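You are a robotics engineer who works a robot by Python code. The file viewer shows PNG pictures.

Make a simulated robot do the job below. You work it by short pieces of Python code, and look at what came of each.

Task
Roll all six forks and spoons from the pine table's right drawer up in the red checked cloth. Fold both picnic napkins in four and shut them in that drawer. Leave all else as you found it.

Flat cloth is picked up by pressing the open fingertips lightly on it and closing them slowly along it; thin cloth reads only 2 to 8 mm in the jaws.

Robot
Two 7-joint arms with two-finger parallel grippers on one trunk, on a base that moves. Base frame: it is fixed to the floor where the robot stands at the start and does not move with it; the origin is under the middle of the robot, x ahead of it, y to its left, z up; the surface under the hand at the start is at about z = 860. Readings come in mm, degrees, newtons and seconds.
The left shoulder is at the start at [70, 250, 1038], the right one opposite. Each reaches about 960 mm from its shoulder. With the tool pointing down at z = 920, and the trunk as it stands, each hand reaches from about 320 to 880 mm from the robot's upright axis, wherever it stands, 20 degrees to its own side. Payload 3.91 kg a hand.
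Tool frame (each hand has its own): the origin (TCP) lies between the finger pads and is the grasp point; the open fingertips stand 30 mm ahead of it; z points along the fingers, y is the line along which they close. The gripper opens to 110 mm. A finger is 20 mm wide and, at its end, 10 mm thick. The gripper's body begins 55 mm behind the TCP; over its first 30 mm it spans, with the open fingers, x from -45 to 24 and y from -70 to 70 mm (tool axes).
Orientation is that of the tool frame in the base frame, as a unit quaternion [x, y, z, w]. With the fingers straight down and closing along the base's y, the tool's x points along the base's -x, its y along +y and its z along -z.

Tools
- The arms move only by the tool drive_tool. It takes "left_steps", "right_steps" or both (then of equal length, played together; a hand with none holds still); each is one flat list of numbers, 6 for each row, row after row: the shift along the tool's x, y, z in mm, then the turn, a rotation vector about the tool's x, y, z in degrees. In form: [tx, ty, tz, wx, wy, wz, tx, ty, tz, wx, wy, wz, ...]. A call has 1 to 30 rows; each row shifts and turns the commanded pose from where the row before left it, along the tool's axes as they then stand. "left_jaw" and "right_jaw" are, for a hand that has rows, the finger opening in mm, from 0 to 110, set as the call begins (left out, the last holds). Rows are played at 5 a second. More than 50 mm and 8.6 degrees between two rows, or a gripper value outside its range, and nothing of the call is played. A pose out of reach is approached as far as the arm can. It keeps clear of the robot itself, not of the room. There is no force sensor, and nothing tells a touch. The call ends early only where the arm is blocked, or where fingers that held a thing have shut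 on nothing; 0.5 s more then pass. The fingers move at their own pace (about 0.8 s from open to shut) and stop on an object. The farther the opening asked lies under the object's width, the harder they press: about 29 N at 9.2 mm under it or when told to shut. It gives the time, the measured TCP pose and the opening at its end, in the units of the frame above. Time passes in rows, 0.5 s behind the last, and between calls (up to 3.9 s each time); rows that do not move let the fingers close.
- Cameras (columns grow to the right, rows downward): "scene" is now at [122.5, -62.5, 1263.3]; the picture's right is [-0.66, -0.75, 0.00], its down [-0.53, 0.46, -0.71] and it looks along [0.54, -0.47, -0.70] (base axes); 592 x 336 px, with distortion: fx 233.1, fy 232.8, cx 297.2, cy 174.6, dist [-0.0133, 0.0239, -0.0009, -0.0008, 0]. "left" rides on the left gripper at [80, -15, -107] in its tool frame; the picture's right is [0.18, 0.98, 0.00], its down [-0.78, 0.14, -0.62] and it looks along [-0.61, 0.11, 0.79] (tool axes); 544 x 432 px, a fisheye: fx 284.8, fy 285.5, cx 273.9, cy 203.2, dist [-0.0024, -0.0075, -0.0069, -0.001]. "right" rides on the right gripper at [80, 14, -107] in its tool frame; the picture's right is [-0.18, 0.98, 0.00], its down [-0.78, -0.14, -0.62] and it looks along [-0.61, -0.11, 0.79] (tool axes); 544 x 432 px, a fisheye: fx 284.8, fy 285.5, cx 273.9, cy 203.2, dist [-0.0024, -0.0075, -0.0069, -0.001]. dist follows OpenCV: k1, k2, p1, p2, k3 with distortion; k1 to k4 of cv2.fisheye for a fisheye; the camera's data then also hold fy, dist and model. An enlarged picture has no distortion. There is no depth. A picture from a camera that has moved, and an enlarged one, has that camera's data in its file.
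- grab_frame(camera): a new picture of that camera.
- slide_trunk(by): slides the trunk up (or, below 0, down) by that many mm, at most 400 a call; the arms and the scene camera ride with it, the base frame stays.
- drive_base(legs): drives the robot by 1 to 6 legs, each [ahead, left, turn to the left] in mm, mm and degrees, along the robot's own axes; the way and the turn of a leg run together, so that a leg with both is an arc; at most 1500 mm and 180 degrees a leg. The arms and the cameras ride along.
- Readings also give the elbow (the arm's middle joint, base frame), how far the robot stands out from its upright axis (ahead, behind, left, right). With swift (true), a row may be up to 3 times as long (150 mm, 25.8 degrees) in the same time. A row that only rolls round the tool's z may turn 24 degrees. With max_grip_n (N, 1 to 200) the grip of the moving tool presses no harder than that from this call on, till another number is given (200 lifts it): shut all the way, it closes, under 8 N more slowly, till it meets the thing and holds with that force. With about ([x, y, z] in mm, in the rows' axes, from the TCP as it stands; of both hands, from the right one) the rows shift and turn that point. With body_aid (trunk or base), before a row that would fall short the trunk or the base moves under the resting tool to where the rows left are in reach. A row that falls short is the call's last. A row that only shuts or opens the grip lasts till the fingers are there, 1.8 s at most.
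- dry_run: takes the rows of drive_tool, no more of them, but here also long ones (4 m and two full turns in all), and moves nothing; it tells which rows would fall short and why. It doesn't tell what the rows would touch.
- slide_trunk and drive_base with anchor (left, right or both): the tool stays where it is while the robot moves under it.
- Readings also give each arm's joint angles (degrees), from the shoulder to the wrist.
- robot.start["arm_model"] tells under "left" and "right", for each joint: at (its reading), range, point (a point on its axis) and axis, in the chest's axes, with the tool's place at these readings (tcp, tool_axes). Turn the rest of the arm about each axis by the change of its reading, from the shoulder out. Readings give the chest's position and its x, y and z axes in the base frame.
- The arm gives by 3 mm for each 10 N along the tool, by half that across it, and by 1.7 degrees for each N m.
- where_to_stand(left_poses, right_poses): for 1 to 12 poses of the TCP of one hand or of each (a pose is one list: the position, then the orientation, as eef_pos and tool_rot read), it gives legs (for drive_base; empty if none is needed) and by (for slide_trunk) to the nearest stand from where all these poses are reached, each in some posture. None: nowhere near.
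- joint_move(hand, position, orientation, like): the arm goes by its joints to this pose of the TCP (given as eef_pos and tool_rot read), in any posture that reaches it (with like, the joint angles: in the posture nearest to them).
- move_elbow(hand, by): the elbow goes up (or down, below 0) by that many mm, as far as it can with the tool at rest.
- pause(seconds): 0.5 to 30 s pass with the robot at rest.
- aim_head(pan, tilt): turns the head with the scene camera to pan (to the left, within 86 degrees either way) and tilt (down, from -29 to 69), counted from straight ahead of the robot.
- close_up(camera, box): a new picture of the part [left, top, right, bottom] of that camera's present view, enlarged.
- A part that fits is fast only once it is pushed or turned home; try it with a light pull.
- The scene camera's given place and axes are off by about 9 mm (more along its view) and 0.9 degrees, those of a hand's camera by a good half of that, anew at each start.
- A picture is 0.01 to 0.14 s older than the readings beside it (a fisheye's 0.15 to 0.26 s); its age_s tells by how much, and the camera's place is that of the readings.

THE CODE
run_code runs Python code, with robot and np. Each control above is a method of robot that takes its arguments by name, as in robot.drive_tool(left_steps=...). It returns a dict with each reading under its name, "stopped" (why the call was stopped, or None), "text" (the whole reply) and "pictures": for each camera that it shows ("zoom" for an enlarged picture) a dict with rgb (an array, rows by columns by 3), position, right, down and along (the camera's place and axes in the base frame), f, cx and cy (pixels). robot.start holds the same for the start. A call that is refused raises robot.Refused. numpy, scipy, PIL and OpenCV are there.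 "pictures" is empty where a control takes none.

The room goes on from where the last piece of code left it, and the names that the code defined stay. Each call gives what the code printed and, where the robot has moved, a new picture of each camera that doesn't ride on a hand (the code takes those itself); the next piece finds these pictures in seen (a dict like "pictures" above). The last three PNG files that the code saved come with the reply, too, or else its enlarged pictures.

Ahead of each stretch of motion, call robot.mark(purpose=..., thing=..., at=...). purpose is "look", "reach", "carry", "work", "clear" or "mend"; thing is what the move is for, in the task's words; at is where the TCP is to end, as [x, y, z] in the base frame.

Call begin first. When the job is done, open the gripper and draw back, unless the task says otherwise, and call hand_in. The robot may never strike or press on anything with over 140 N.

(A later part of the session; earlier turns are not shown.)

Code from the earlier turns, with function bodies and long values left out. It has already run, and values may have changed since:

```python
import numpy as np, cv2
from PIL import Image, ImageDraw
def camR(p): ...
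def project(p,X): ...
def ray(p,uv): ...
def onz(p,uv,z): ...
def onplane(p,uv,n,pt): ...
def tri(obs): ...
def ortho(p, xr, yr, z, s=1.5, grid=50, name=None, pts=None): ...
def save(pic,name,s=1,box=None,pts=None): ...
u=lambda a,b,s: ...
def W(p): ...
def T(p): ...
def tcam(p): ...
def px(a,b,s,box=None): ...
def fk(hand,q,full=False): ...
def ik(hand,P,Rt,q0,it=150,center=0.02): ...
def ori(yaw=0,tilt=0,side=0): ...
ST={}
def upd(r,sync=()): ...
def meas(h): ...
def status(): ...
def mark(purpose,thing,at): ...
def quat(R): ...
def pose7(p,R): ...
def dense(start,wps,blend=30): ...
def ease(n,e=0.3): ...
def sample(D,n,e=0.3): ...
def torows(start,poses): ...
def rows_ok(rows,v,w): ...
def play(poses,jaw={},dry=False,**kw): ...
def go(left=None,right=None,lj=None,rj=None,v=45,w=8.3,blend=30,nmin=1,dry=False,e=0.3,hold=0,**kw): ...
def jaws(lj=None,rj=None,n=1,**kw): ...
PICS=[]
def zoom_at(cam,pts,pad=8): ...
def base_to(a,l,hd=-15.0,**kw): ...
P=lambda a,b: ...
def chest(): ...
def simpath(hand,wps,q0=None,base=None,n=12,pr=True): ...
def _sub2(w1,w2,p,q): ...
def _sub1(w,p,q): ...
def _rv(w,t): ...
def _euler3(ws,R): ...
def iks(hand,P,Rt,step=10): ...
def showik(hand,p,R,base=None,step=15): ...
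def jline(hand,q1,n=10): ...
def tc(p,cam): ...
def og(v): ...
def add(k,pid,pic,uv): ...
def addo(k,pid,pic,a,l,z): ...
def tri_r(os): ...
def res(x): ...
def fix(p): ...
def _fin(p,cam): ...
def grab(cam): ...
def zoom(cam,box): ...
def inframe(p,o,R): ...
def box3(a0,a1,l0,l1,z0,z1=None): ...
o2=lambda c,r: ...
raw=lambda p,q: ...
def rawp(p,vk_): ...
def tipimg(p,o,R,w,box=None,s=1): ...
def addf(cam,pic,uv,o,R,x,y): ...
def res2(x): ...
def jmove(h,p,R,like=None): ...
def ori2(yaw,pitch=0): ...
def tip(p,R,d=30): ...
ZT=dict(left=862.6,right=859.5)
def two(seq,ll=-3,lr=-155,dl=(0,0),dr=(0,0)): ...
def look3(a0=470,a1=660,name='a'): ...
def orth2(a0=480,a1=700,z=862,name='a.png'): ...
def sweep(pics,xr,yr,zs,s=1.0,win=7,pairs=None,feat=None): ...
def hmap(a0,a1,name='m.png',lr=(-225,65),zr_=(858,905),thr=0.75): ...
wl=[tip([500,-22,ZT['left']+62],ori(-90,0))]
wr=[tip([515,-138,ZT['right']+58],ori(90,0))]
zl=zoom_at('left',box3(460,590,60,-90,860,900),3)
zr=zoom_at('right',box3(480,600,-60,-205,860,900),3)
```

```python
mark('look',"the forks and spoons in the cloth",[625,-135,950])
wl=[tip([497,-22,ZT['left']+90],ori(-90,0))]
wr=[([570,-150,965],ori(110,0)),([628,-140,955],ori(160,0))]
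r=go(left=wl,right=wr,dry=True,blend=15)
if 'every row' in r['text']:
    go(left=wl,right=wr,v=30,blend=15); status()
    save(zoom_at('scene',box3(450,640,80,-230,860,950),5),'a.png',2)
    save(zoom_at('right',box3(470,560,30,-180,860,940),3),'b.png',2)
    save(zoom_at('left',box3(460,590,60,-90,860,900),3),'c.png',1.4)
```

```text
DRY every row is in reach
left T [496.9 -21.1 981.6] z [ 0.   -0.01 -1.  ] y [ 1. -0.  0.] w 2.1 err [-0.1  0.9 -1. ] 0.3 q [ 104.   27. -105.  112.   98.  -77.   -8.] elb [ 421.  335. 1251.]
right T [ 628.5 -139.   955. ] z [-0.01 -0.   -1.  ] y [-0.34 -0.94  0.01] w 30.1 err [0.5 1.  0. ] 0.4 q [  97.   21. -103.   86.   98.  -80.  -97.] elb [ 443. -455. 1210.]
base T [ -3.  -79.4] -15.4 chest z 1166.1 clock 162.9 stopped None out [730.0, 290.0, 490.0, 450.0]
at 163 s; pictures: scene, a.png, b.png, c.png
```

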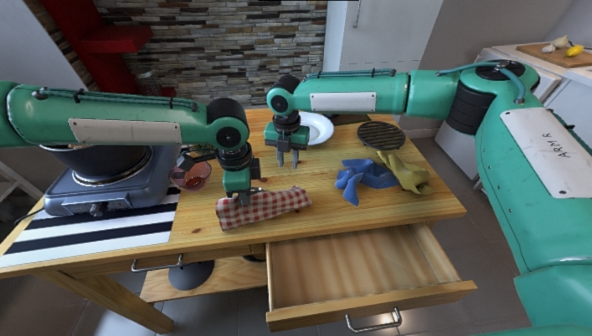

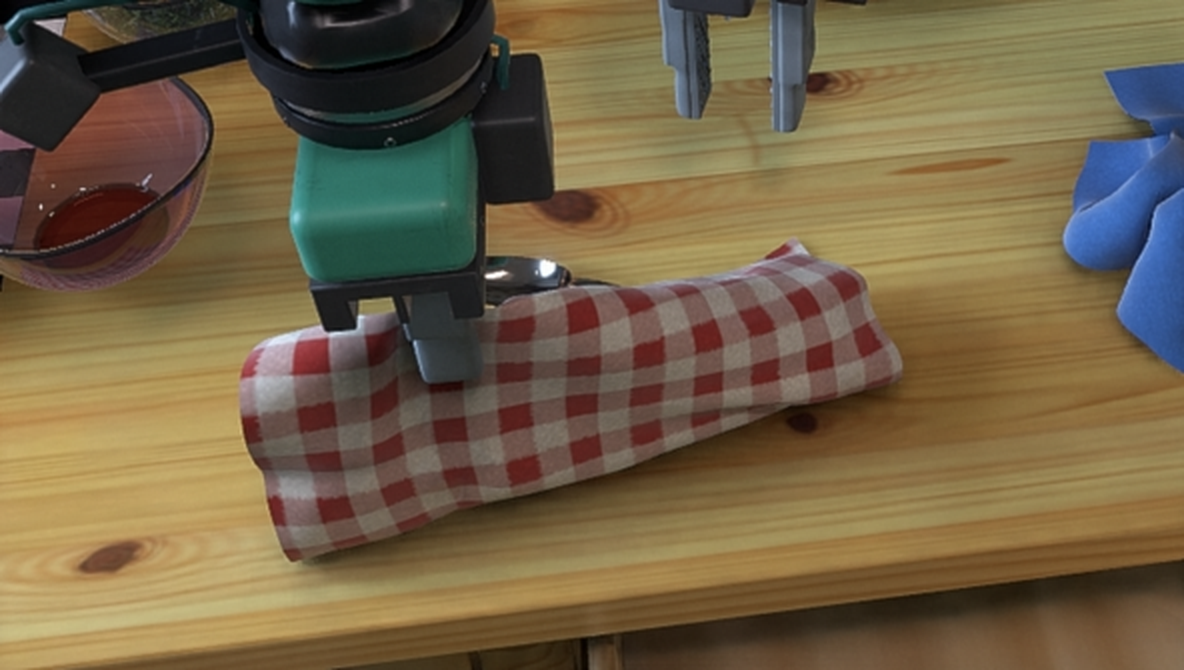

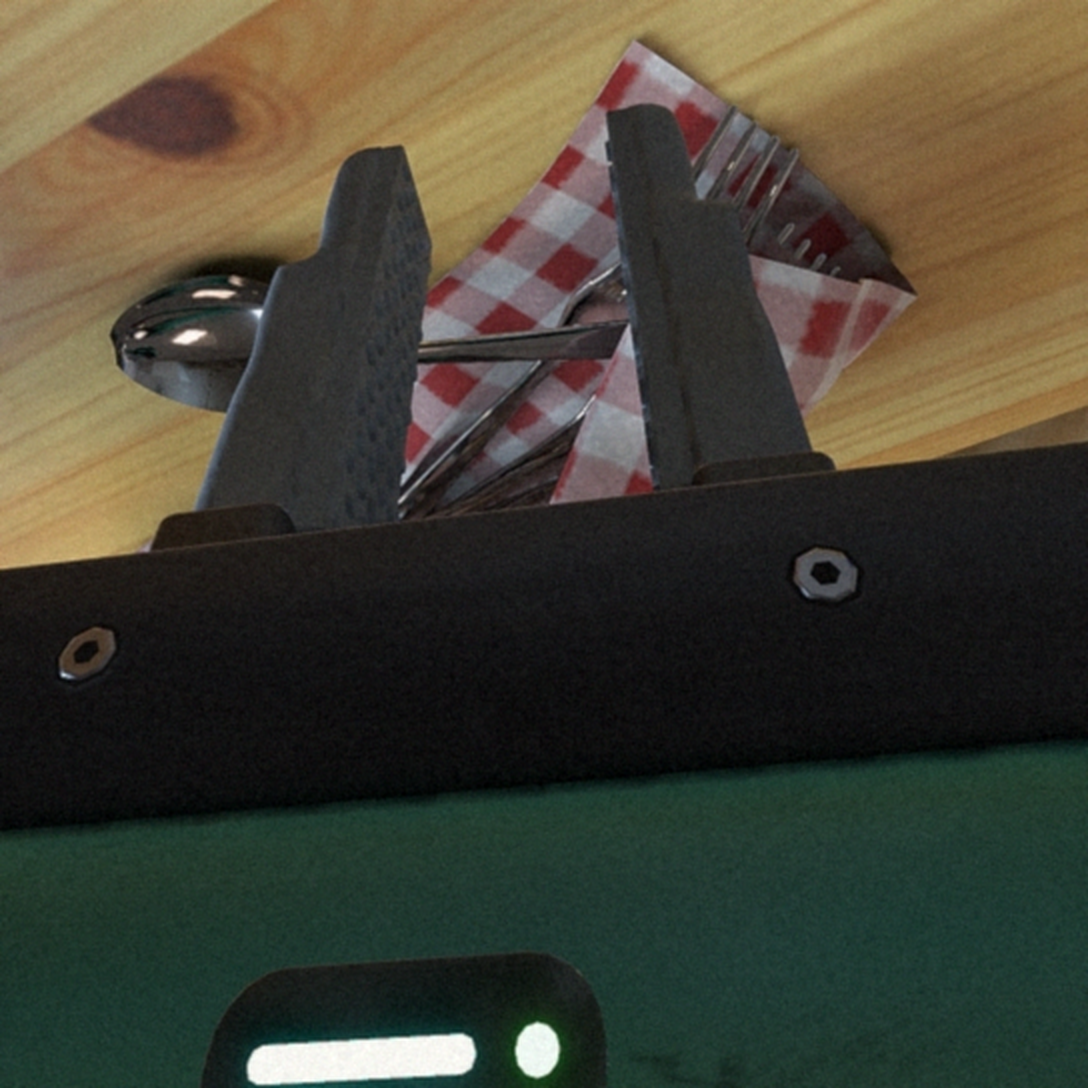

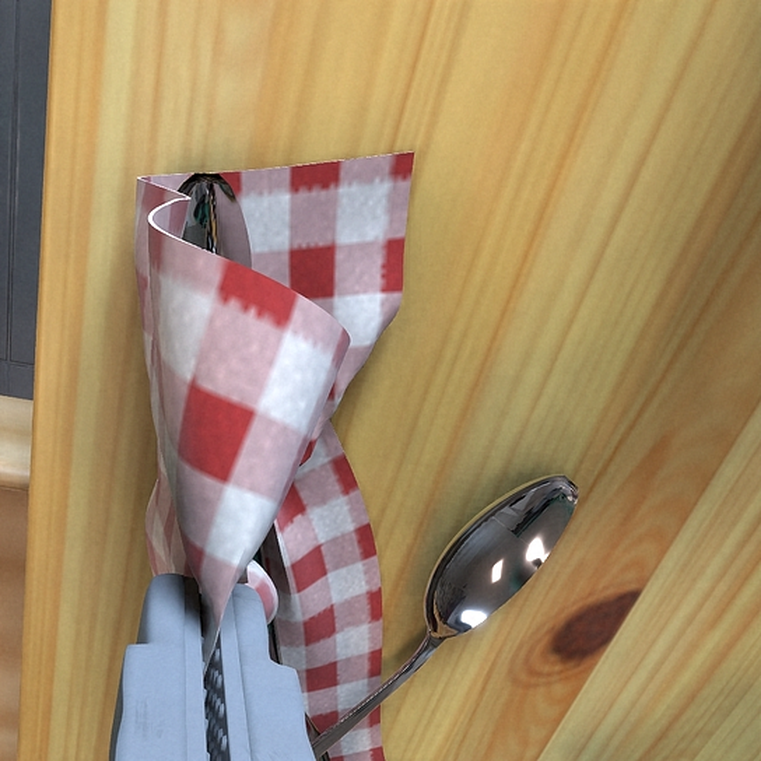

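```python
mark('mend',"the red checked cloth",[522,-142,918])
go(right=[([560,-150,965],ori(110,0)),([522,-145,960],ori(90,0))],rj=60,v=35,blend=15); status()
zs=zoom_at('scene',box3(480,600,-40,-210,860,950),3); save(zs,'a.png',2)
zr=zoom_at('right',box3(480,600,-70,-205,860,915),3); save(zr,'b.png',1.5)
H,C=sweep([zs,zr],(480,600),(-210,-60),np.arange(858,940,1.5),s=1.0,win=6)
for l in (-90,-105,-120,-135,-150,-165,-180):
    c=-60-l; print('l',l,' '.join('%3d'%(H[600-a,c]-860) if C[600-a,c]>.7 else '  .' for a in range(485,590,5)))
print('a     ',' '.join('%3d'%a for a in range(485,590,5)))
```

```text
left T [496.9 -21.1 981.6] z [ 0.   -0.01 -1.  ] y [ 1. -0.  0.] w 2.1 err [-0.1  0.9 -1. ] 0.3 q [ 104.   27. -105.  112.   98.  -77.   -8.] elb [ 421.  335. 1251.]
right T [ 521.9 -145.   960. ] z [-0. -0. -1.] y [-1. -0.  0.] w 60.0 err [-0.1  0.   0. ] 0.2 q [ 103.   26. -107.  107.   97.  -76.  -12.] elb [ 423. -492. 1241.]
base T [ -3.  -79.4] -15.4 chest z 1166.2 clock 166.1 stopped None out [580.0, 290.0, 490.0, 490.0]
l -90   .   .   .   .  35  35  32  31   .   .   .   .  19  19   .   .   .   .   .   .   .
l -105   .   .   4   .   .   .   .   .  77  77   .   .   .   0   .   .   .   .   .   .   .
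l -120  10   4   4   .   .   .   .   .  67   .   .   .   .   .   .   .   0   .   5   .   .
l -135   4   4   4   .   .   .   .   .   .   .   4   0   .   .   .   .   .   .  -2   .   .
l -150   4   4   .   .   .   .   .   .   .   .   .   .   .   .   .   .   .   .   .   .   .
l -165   4   4   .   .   .   .   .   .   .  40  37   .  64   .   .   .   .   .   .  46   .
l -180   4   4   .   .   .   .   .   .  29  26   .   .   .   .   .   .   .   .   .   .   .
a      485 490 495 500 505 510 515 520 525 530 535 540 545 550 555 560 565 570 575 580 585
at 166 s; pictures: scene, a.png, b.png
```

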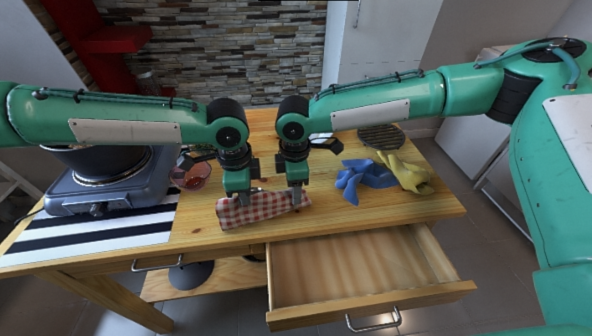

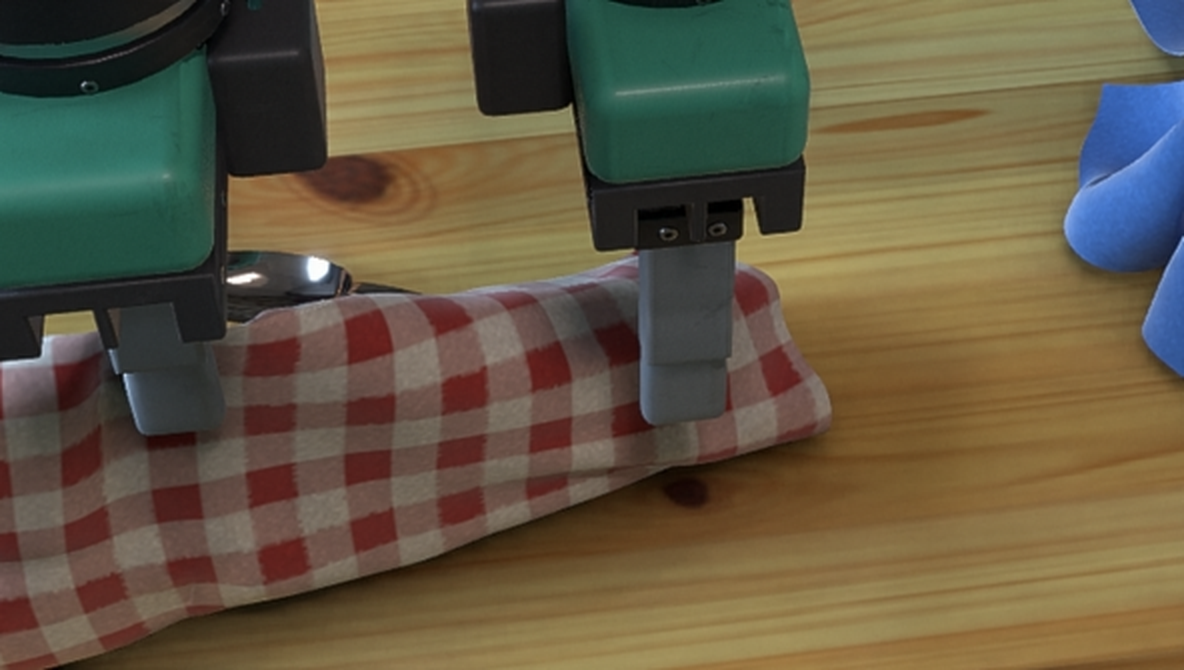

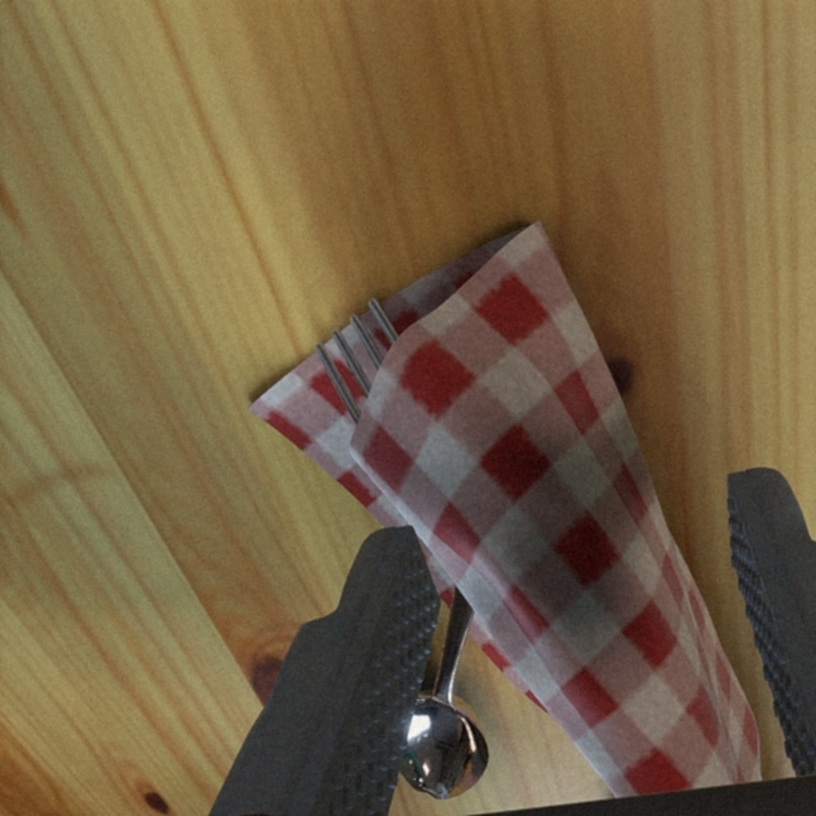

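```python
go(right=[tip([533,-145,ZT['right']+31],ori(90,0))],rj=68,v=18)
jaws(rj=0,max_grip_n=10); status()
if 0.8<ST['right_width']<3.6:
    go(left=[tip([470,-22,ZT['left']+88],ori(-90,0))],right=[tip([520,-147,ZT['right']+62],ori(90,0)),tip([490,-150,ZT['right']+82],ori(90,0))],v=12,blend=10); status()
save(zoom_at('scene',box3(440,640,80,-230,860,950),5),'a.png',2)
zl=zoom_at('left',box3(460,590,60,-90,860,900),3); zr=zoom_at('right',box3(480,600,-60,-205,860,900),3)
Image.fromarray(np.hstack([zl['rgb'],zr['rgb']])).resize((1500,750),Image.LANCZOS).save('h.png')
```

```text
left T [497.  -21.  981.5] z [ 0.   -0.01 -1.  ] y [ 1. -0.  0.] w 2.1 err [-0.   1.  -1.1] 0.3 q [ 104.   27. -105.  112.   98.  -77.   -8.] elb [ 421.  335. 1251.]
right T [ 532.9 -144.1  920.7] z [-0.01 -0.   -1.  ] y [-1.   -0.    0.01] w 2.1 err [-0.1  0.9  0.2] 0.4 q [  99.   25. -110.  104.   95.  -73.  -13.] elb [ 430. -484. 1220.]
base T [ -3.  -79.4] -15.4 chest z 1166.0 clock 171.6 stopped None out [600.0, 290.0, 490.0, 480.0]
left T [470.  -20.9 980.1] z [ 0.   -0.01 -1.  ] y [ 1. -0.  0.] w 2.1 err [ 0.   1.1 -0.5] 0.3 q [ 105.   28. -106.  116.   98.  -76.   -4.] elb [ 418.  338. 1256.]
right T [ 489.5 -149.7  971.4] z [-0.01 -0.   -1.  ] y [-1.   -0.    0.01] w 2.1 err [-0.5  0.3 -0.1] 0.4 q [ 104.   28. -107.  113.   98.  -76.   -8.] elb [ 416. -502. 1252.]
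base T [ -3.  -79.4] -15.4 chest z 1166.6 clock 173.9 stopped None out [550.0, 290.0, 490.0, 500.0]
at 174 s; pictures: scene, a.png, h.png
```

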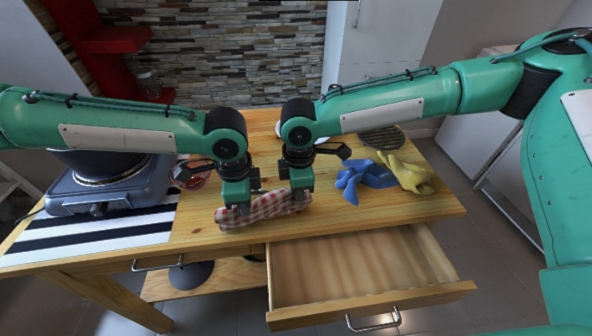

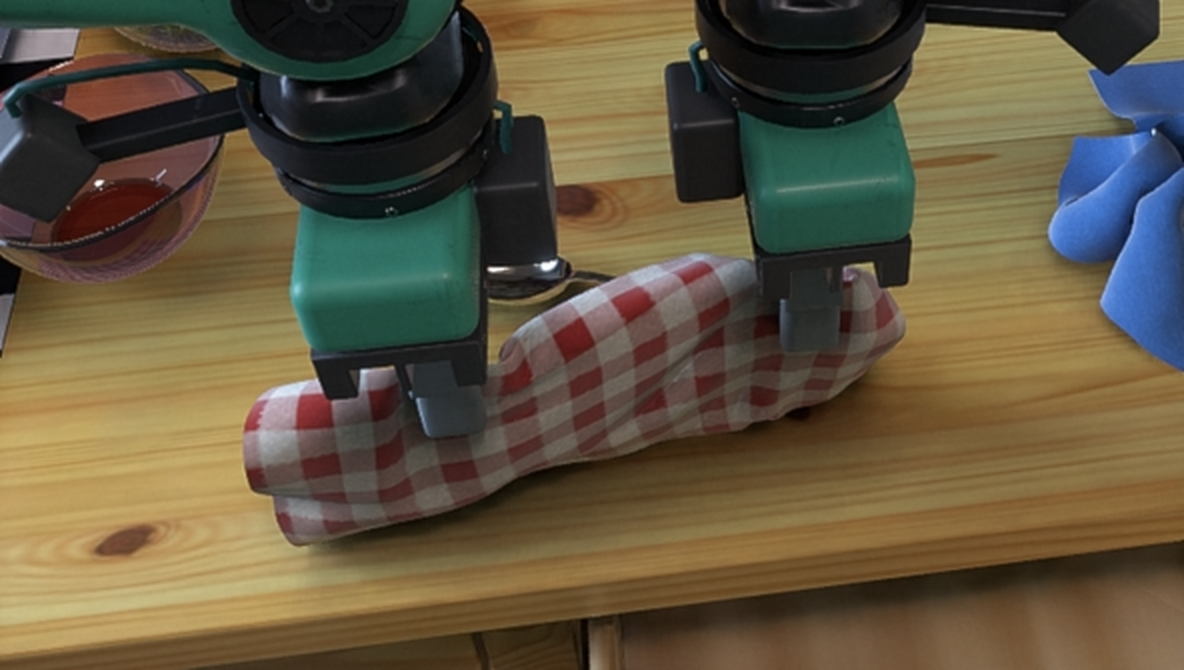

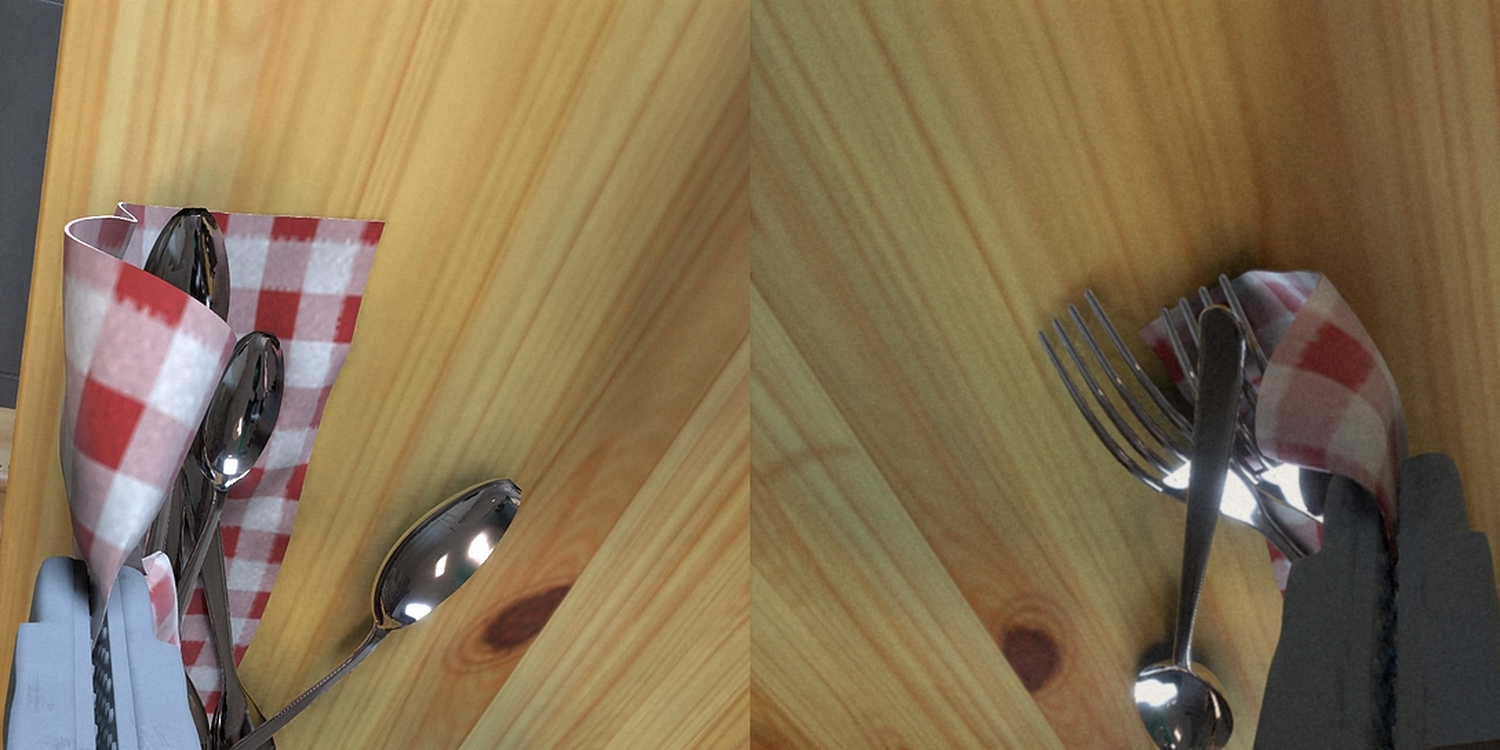

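```python
zr=zoom_at('right',box3(470,580,-90,-200,860,950),3); save(zr,'b.png',1.7)
zs=zoom_at('scene',box3(470,560,-20,-200,860,980),3); save(zs,'a.png',2)
zl=zoom_at('left',box3(450,560,62,-90,860,900),3); save(zl,'c.png',1.7)
```

```text
at 174 s; pictures: b.png, a.png, c.png
```

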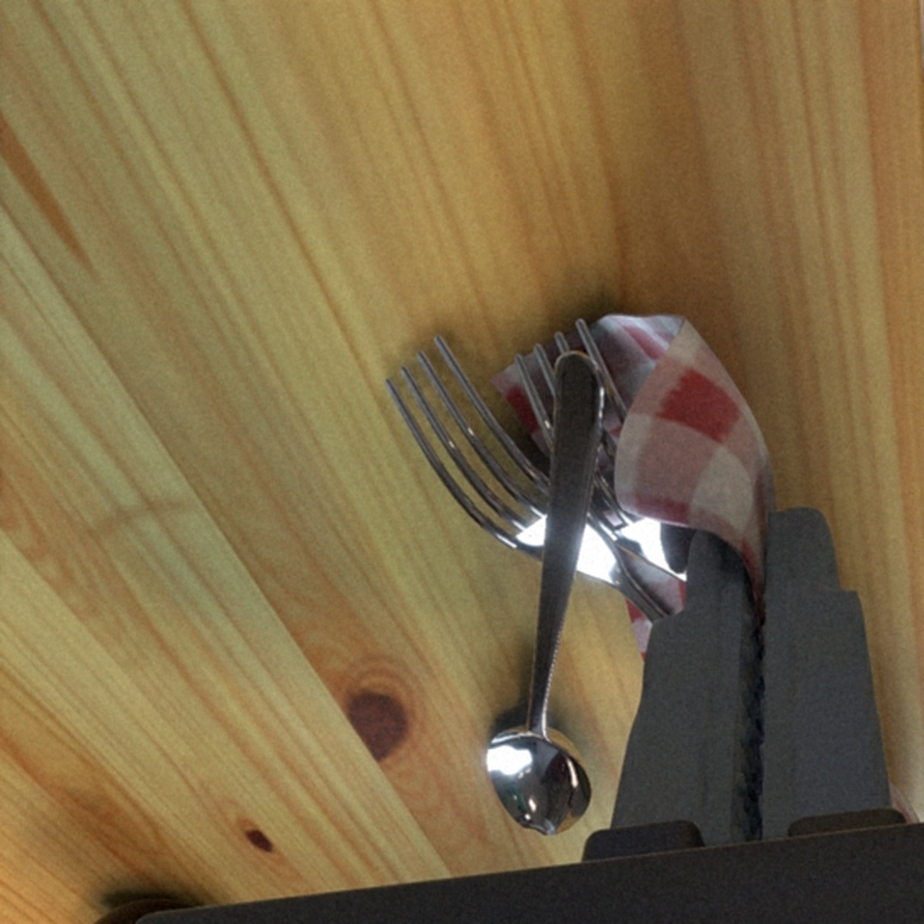

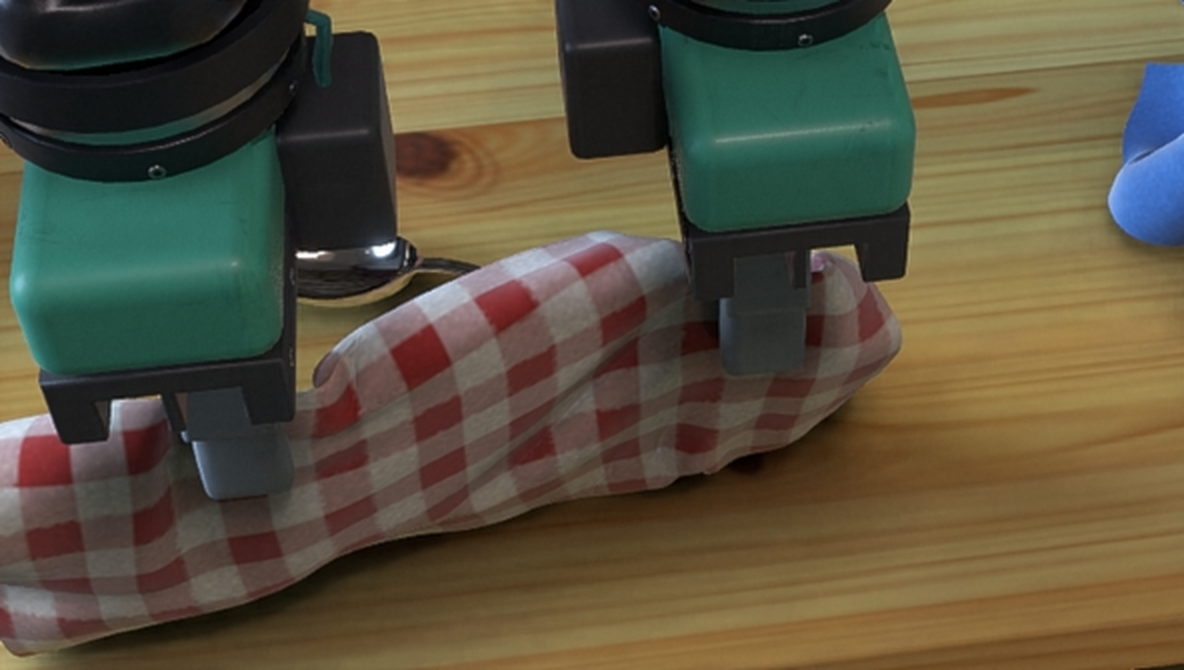

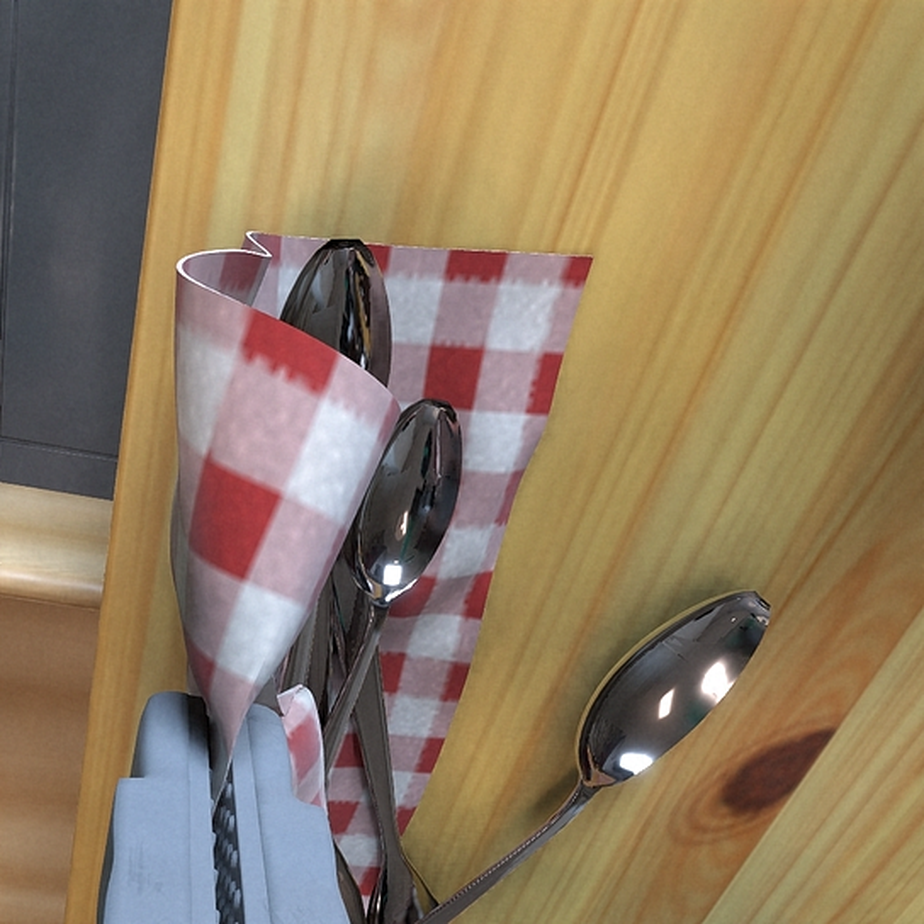

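```python
status()
mark('mend',"the red checked cloth",[410,-150,915])
wl=[tip([440,-22,ZT['left']+72],ori(-90,0)),tip([402,-22,ZT['left']+32],ori(-90,0))]
wr=[tip([455,-152,ZT['right']+66],ori(90,0)),tip([412,-156,ZT['right']+28],ori(90,0))]
r=go(left=wl,right=wr,v=12,blend=12,dry=True)
if 'every row' in r['text']:
    go(left=wl,right=wr,v=12,blend=12); status()
    save(zoom_at('scene',box3(380,640,80,-230,860,930),5),'a.png',2)
    zl=zoom_at('left',box3(390,560,62,-90,860,900),3); zr=zoom_at('right',box3(400,580,-60,-205,860,900),3)
    Image.fromarray(np.hstack([zl['rgb'],zr['rgb']])).resize((1500,750),Image.LANCZOS).save('h.png')
```

```text
left T [470.  -20.9 980.1] z [ 0.   -0.01 -1.  ] y [ 1. -0.  0.] w 2.1 err [ 0.   1.1 -0.5] 0.3 q [ 105.   28. -106.  116.   98.  -76.   -4.] elb [ 418.  338. 1256.]
right T [ 489.5 -149.7  971.4] z [-0.01 -0.   -1.  ] y [-1.   -0.    0.01] w 2.1 err [-0.5  0.3 -0.1] 0.4 q [ 104.   28. -107.  113.   98.  -76.   -8.] elb [ 416. -502. 1252.]
base T [ -3.  -79.4] -15.4 chest z 1166.6 clock 173.9 stopped None out [550.0, 290.0, 490.0, 500.0]
DRY every row is in reach
left T [402.  -21.1 924.6] z [ 0. -0. -1.] y [ 1. -0.  0.] w 2.1 err [-0.   0.9 -0. ] 0.3 q [ 101.   27. -110.  126.   89.  -72.    8.] elb [ 427.  331. 1230.]
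right T [ 412.  -155.6  917.2] z [-0. -0. -1.] y [-1. -0.  0.] w 2.1 err [ 0.   0.4 -0.3] 0.3 q [ 101.   28. -112.  125.   89.  -71.    5.] elb [ 419. -506. 1229.]
base T [ -3.  -79.4] -15.4 chest z 1166.4 clock 176.7 stopped None out [500.0, 290.0, 490.0, 500.0]
at 177 s; pictures: scene, a.png, h.png
```

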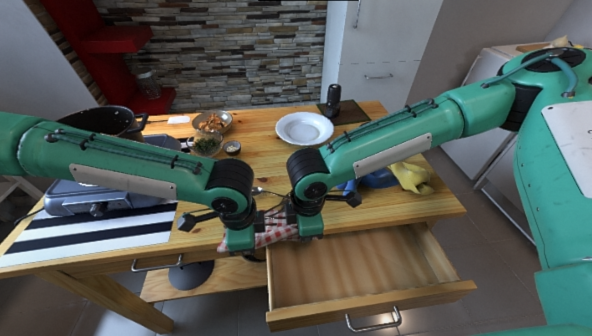

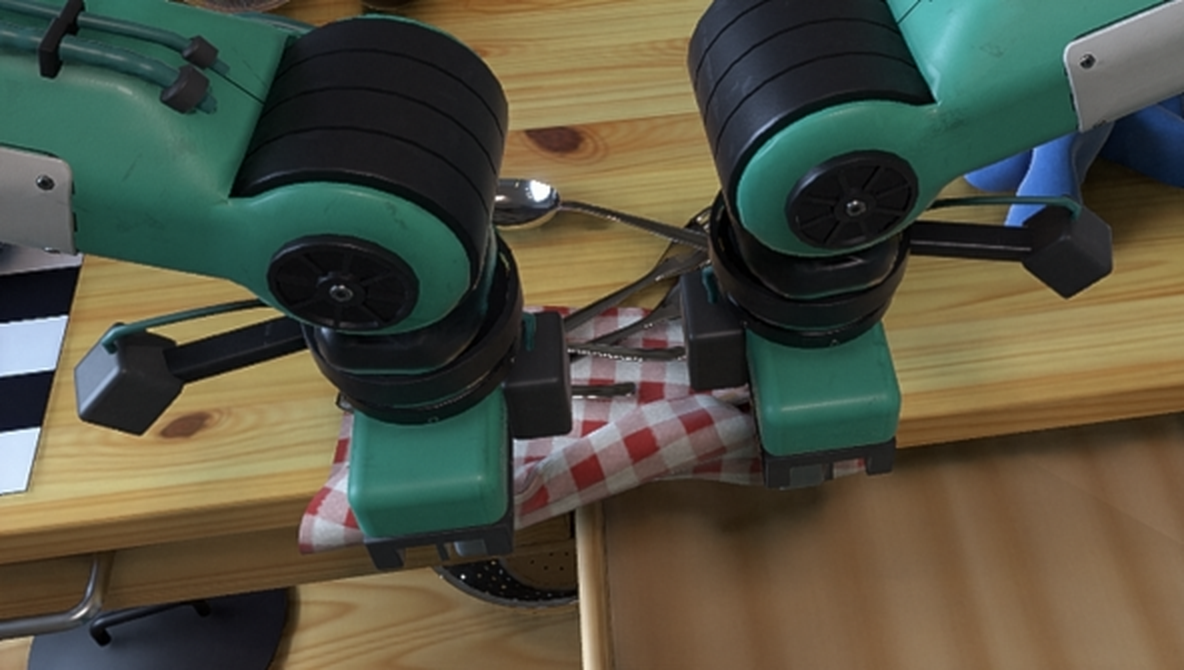

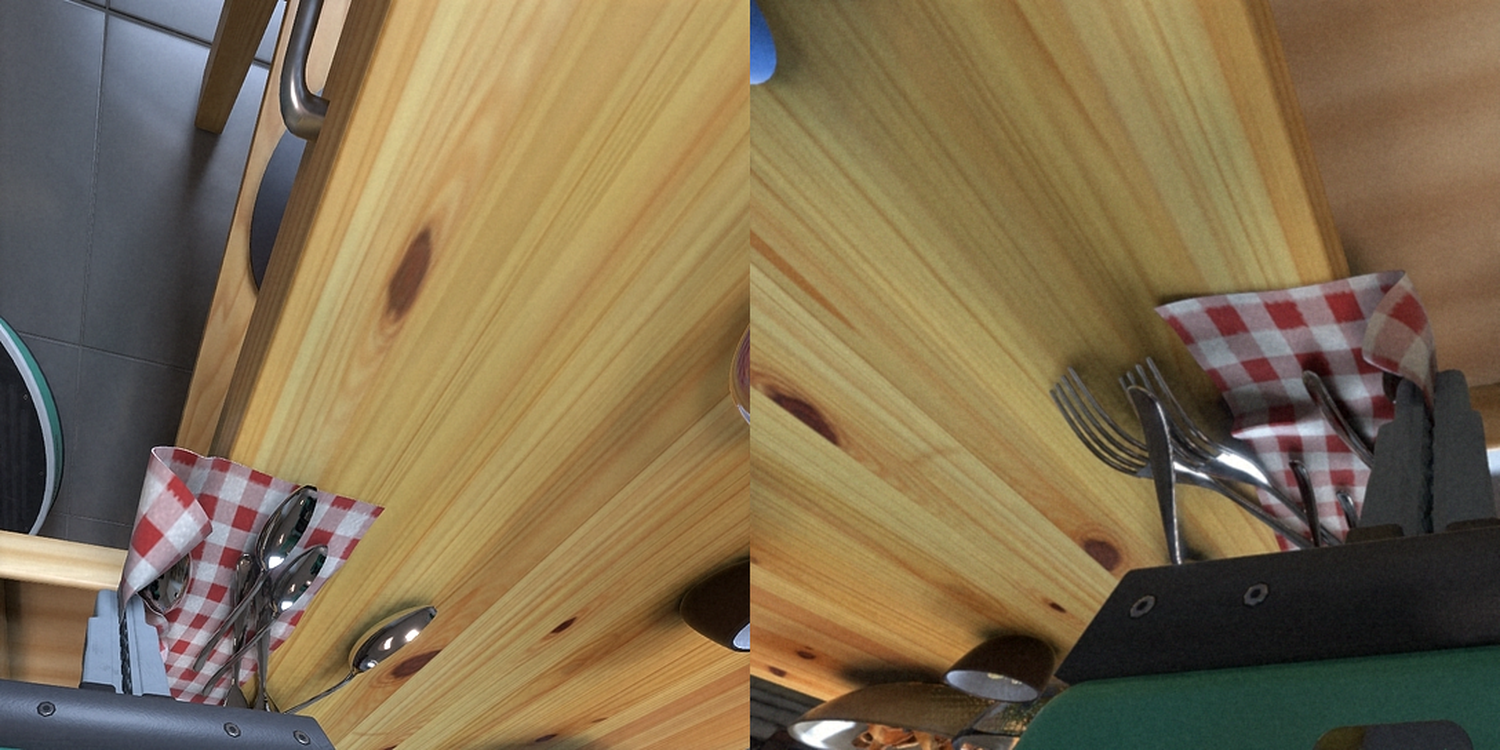

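```python
zl=zoom_at('left',box3(415,540,62,-80,860),3); zr=zoom_at('right',box3(425,560,-90,-195,860),3)
Image.fromarray(np.hstack([ortho(zl,(380,620),(-130,80),866,3.3,grid=20),ortho(zr,(380,620),(-220,-20),866,3.3,grid=20)])).save('a.png')
save(zl,'b.png',1.7); save(zr,'c.png',1.7)
```

```text
at 177 s; pictures: a.png, b.png, c.png
```

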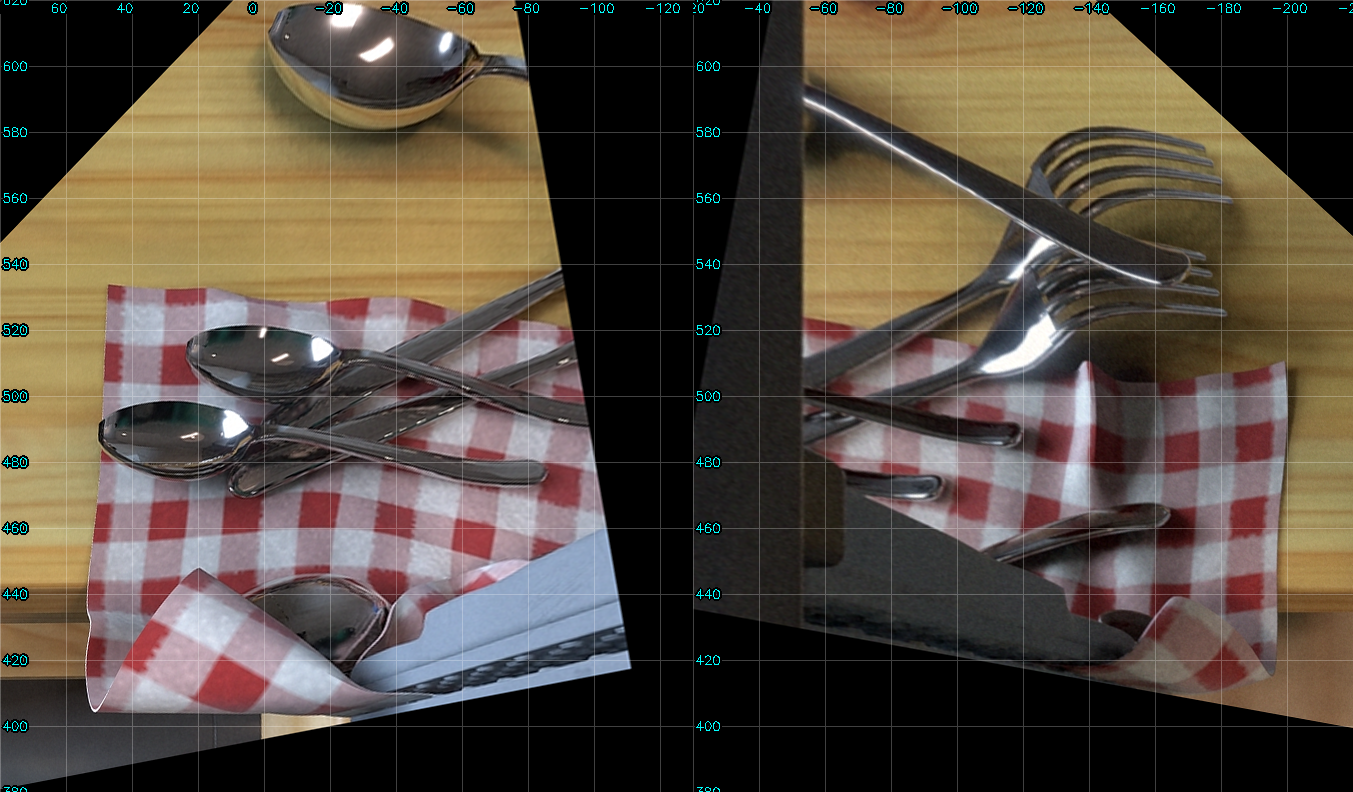

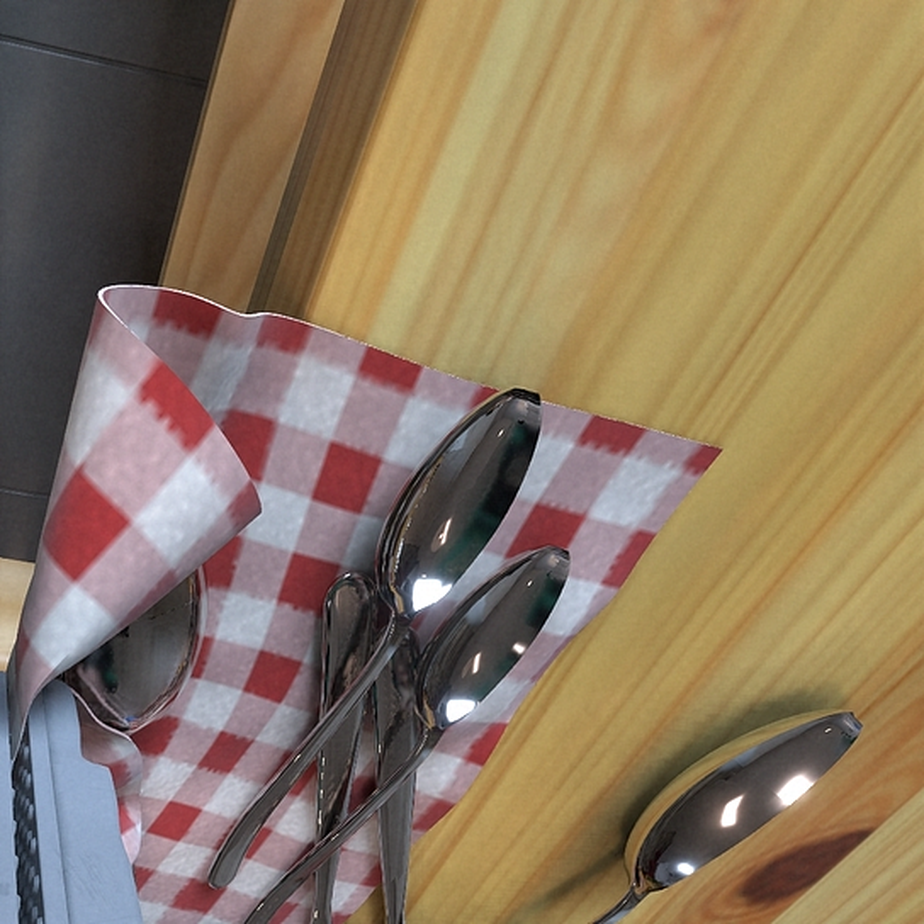

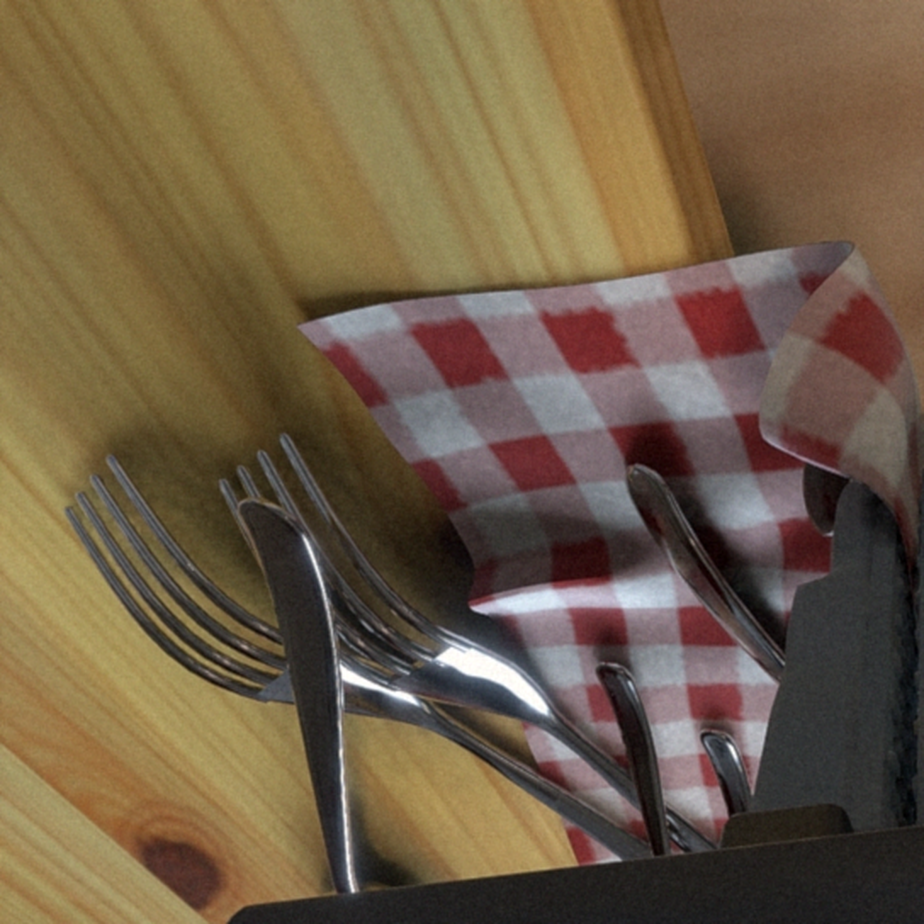

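```python
mark('mend',"the large spoon caught in the cloth",[470,-140,892])
wl=[tip([438,-22,ZT['left']+50],ori(-90,0))]
wr=[tip([420,-158,ZT['right']+24],ori(90,0))]
go(left=wl,right=wr,v=10)
jaws(rj=34)
go(right=[tip([425,-162,ZT['right']+62],ori(90,0)),tip([470,-160,ZT['right']+75],ori(95,0))],v=25,blend=10); status()
zl=zoom_at('left',box3(425,540,50,-80,860,900),3); zr=zoom_at('right',box3(425,540,-40,-185,860,900),3)
save(zl,'b.png',1.6); save(zr,'c.png',1.8)
save(zoom_at('scene',box3(410,600,70,-210,860,930),5),'a.png',2)
```

```text
left T [438.  -20.9 942.8] z [ 0. -0. -1.] y [ 1. -0.  0.] w 2.1 err [0.  1.1 0.2] 0.3 q [ 102.   27. -108.  121.   93.  -74.    2.] elb [ 423.  336. 1237.]
right T [ 469.3 -160.1  964.4] z [-0.01 -0.   -1.  ] y [-1.   -0.08  0.01] w 34.1 err [-0.7 -0.1 -0.1] 0.4 q [ 104.   30. -108.  117.   96.  -75.  -10.] elb [ 411. -514. 1249.]
base T [ -3.  -79.4] -15.4 chest z 1167.2 clock 180.7 stopped None out [530.0, 290.0, 490.0, 510.0]
at 181 s; pictures: scene, b.png, c.png, a.png
```

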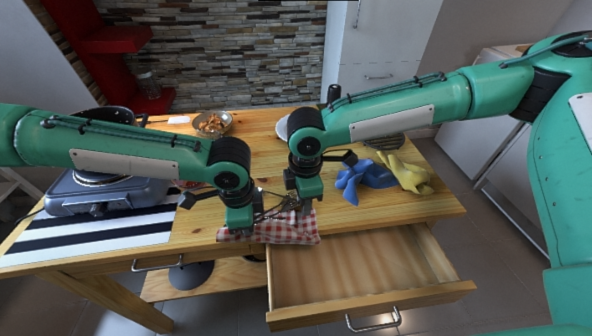

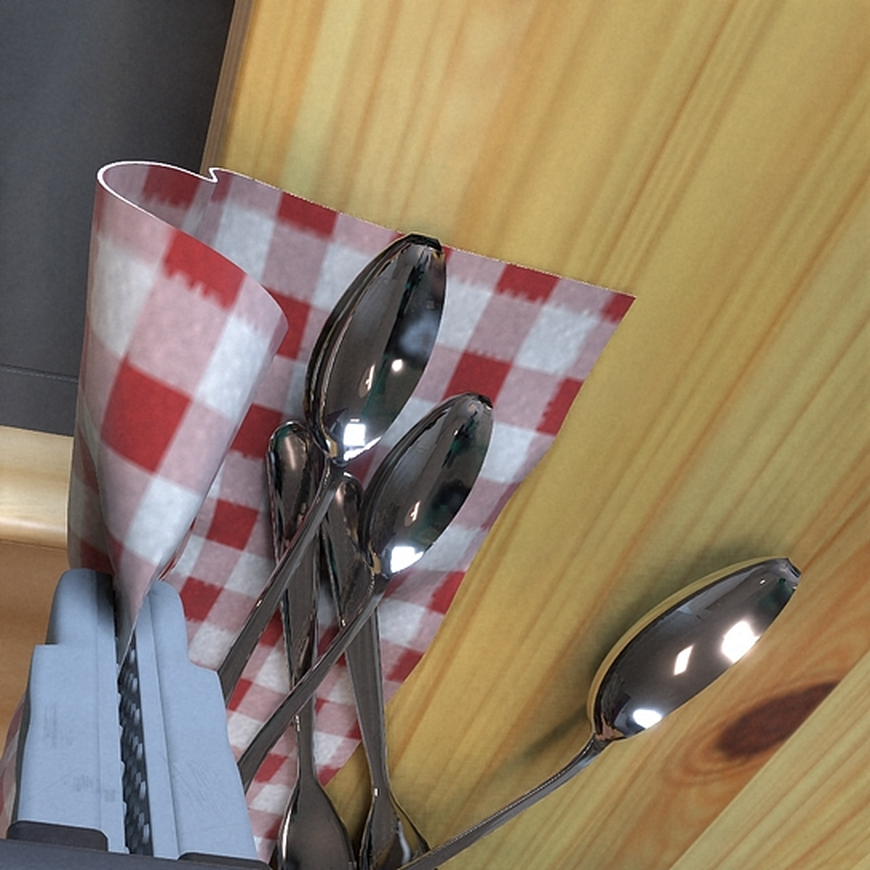

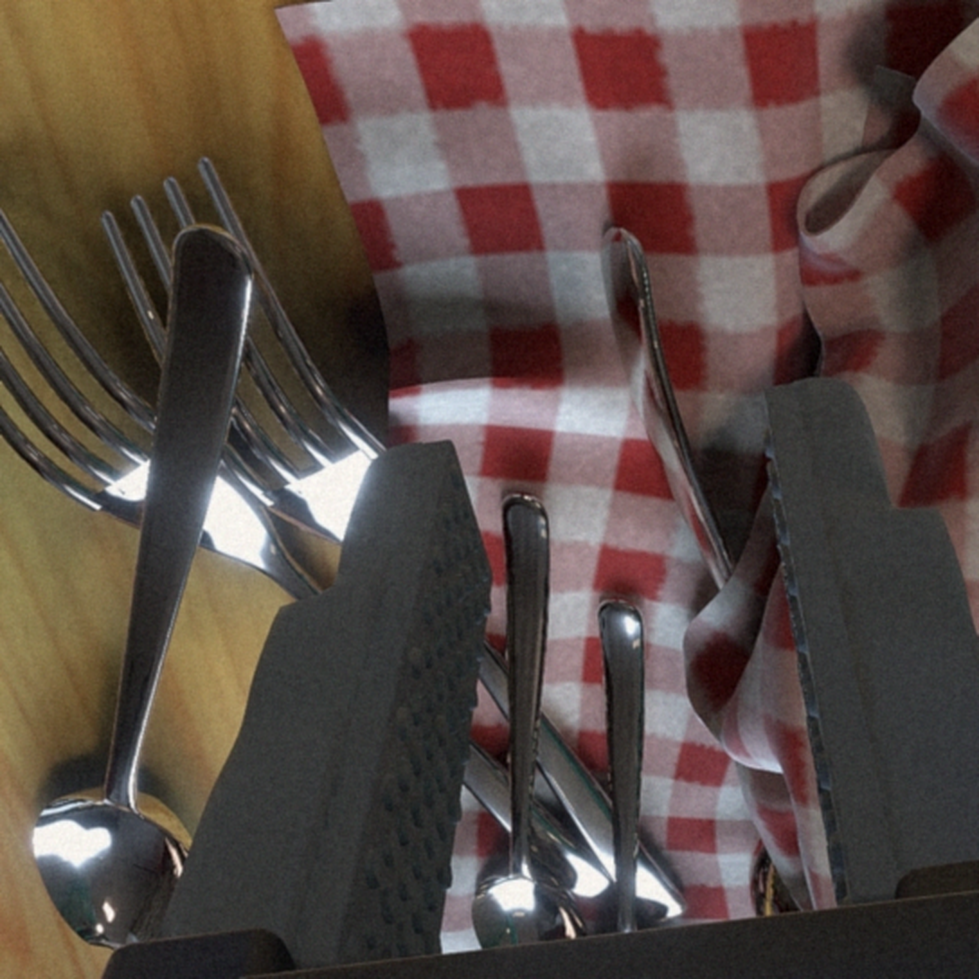

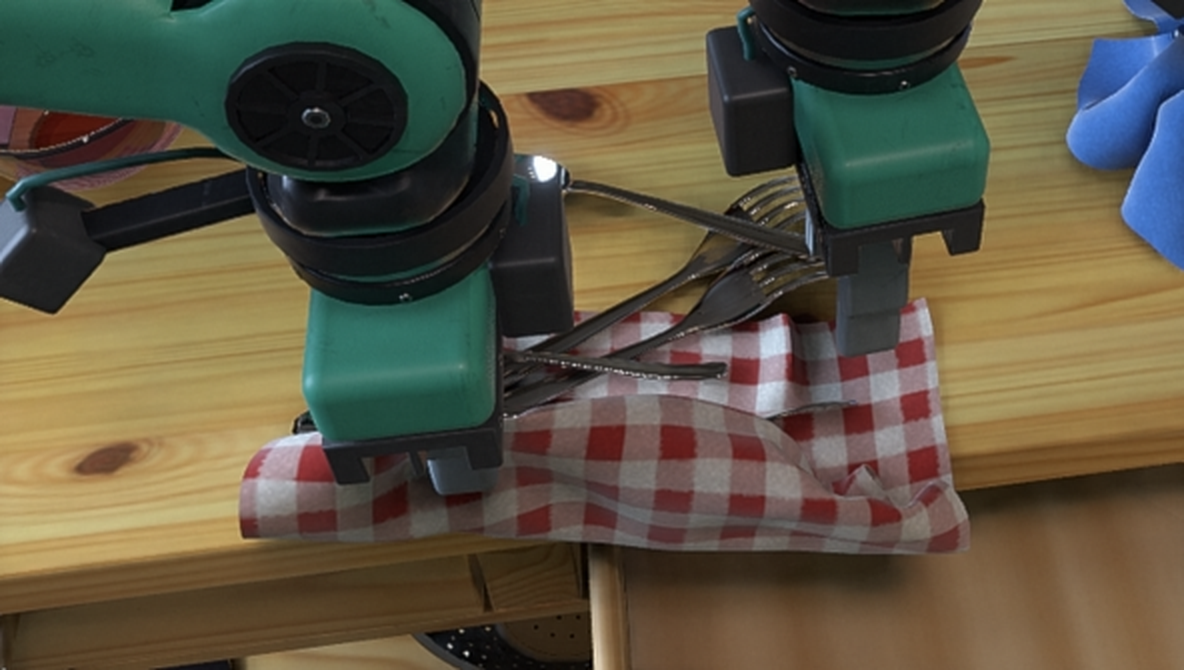

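```python
zs=PICS[-1]
print(tri([(zr,px(620,230,1.8)),(zs,px(856,402,2))]))
for q in [(620,230),(650,340),(680,450),(725,585)]: print([onz(zr,px(*q,1.8),z).round() for z in (864,870,878)])
for q in [(856,402),(830,405),(800,410),(770,418)]: print('S',[onz(zs,px(*q,2),z).round() for z in (864,870,878)])
save(zoom_at('scene',box3(420,490,-60,-200,860,900),3),'a.png',2)
save(zoom_at('right',box3(415,480,-100,-205,860,890),3),'c.png',1.6)
```

```text
(array([ 469.51606762, -164.35045433,  866.76727489]), [0.9, 0.9])
[array([ 469., -164.,  864.]), array([ 469., -166.,  870.]), array([ 469., -169.,  878.])]
[array([ 466., -145.,  864.]), array([ 466., -148.,  870.]), array([ 466., -152.,  878.])]
[array([ 462., -124.,  864.]), array([ 462., -128.,  870.]), array([ 462., -132.,  878.])]
[array([456., -95., 864.]), array([456., -99., 870.]), array([ 456., -105.,  878.])]
S [array([ 472., -164.,  864.]), array([ 468., -163.,  870.]), array([ 463., -162.,  878.])]
S [array([ 472., -154.,  864.]), array([ 468., -153.,  870.]), array([ 463., -152.,  878.])]
S [array([ 471., -142.,  864.]), array([ 468., -142.,  870.]), array([ 463., -141.,  878.])]
S [array([ 469., -130.,  864.]), array([ 466., -130.,  870.]), array([ 461., -129.,  878.])]
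at 181 s; pictures: a.png, c.png
```

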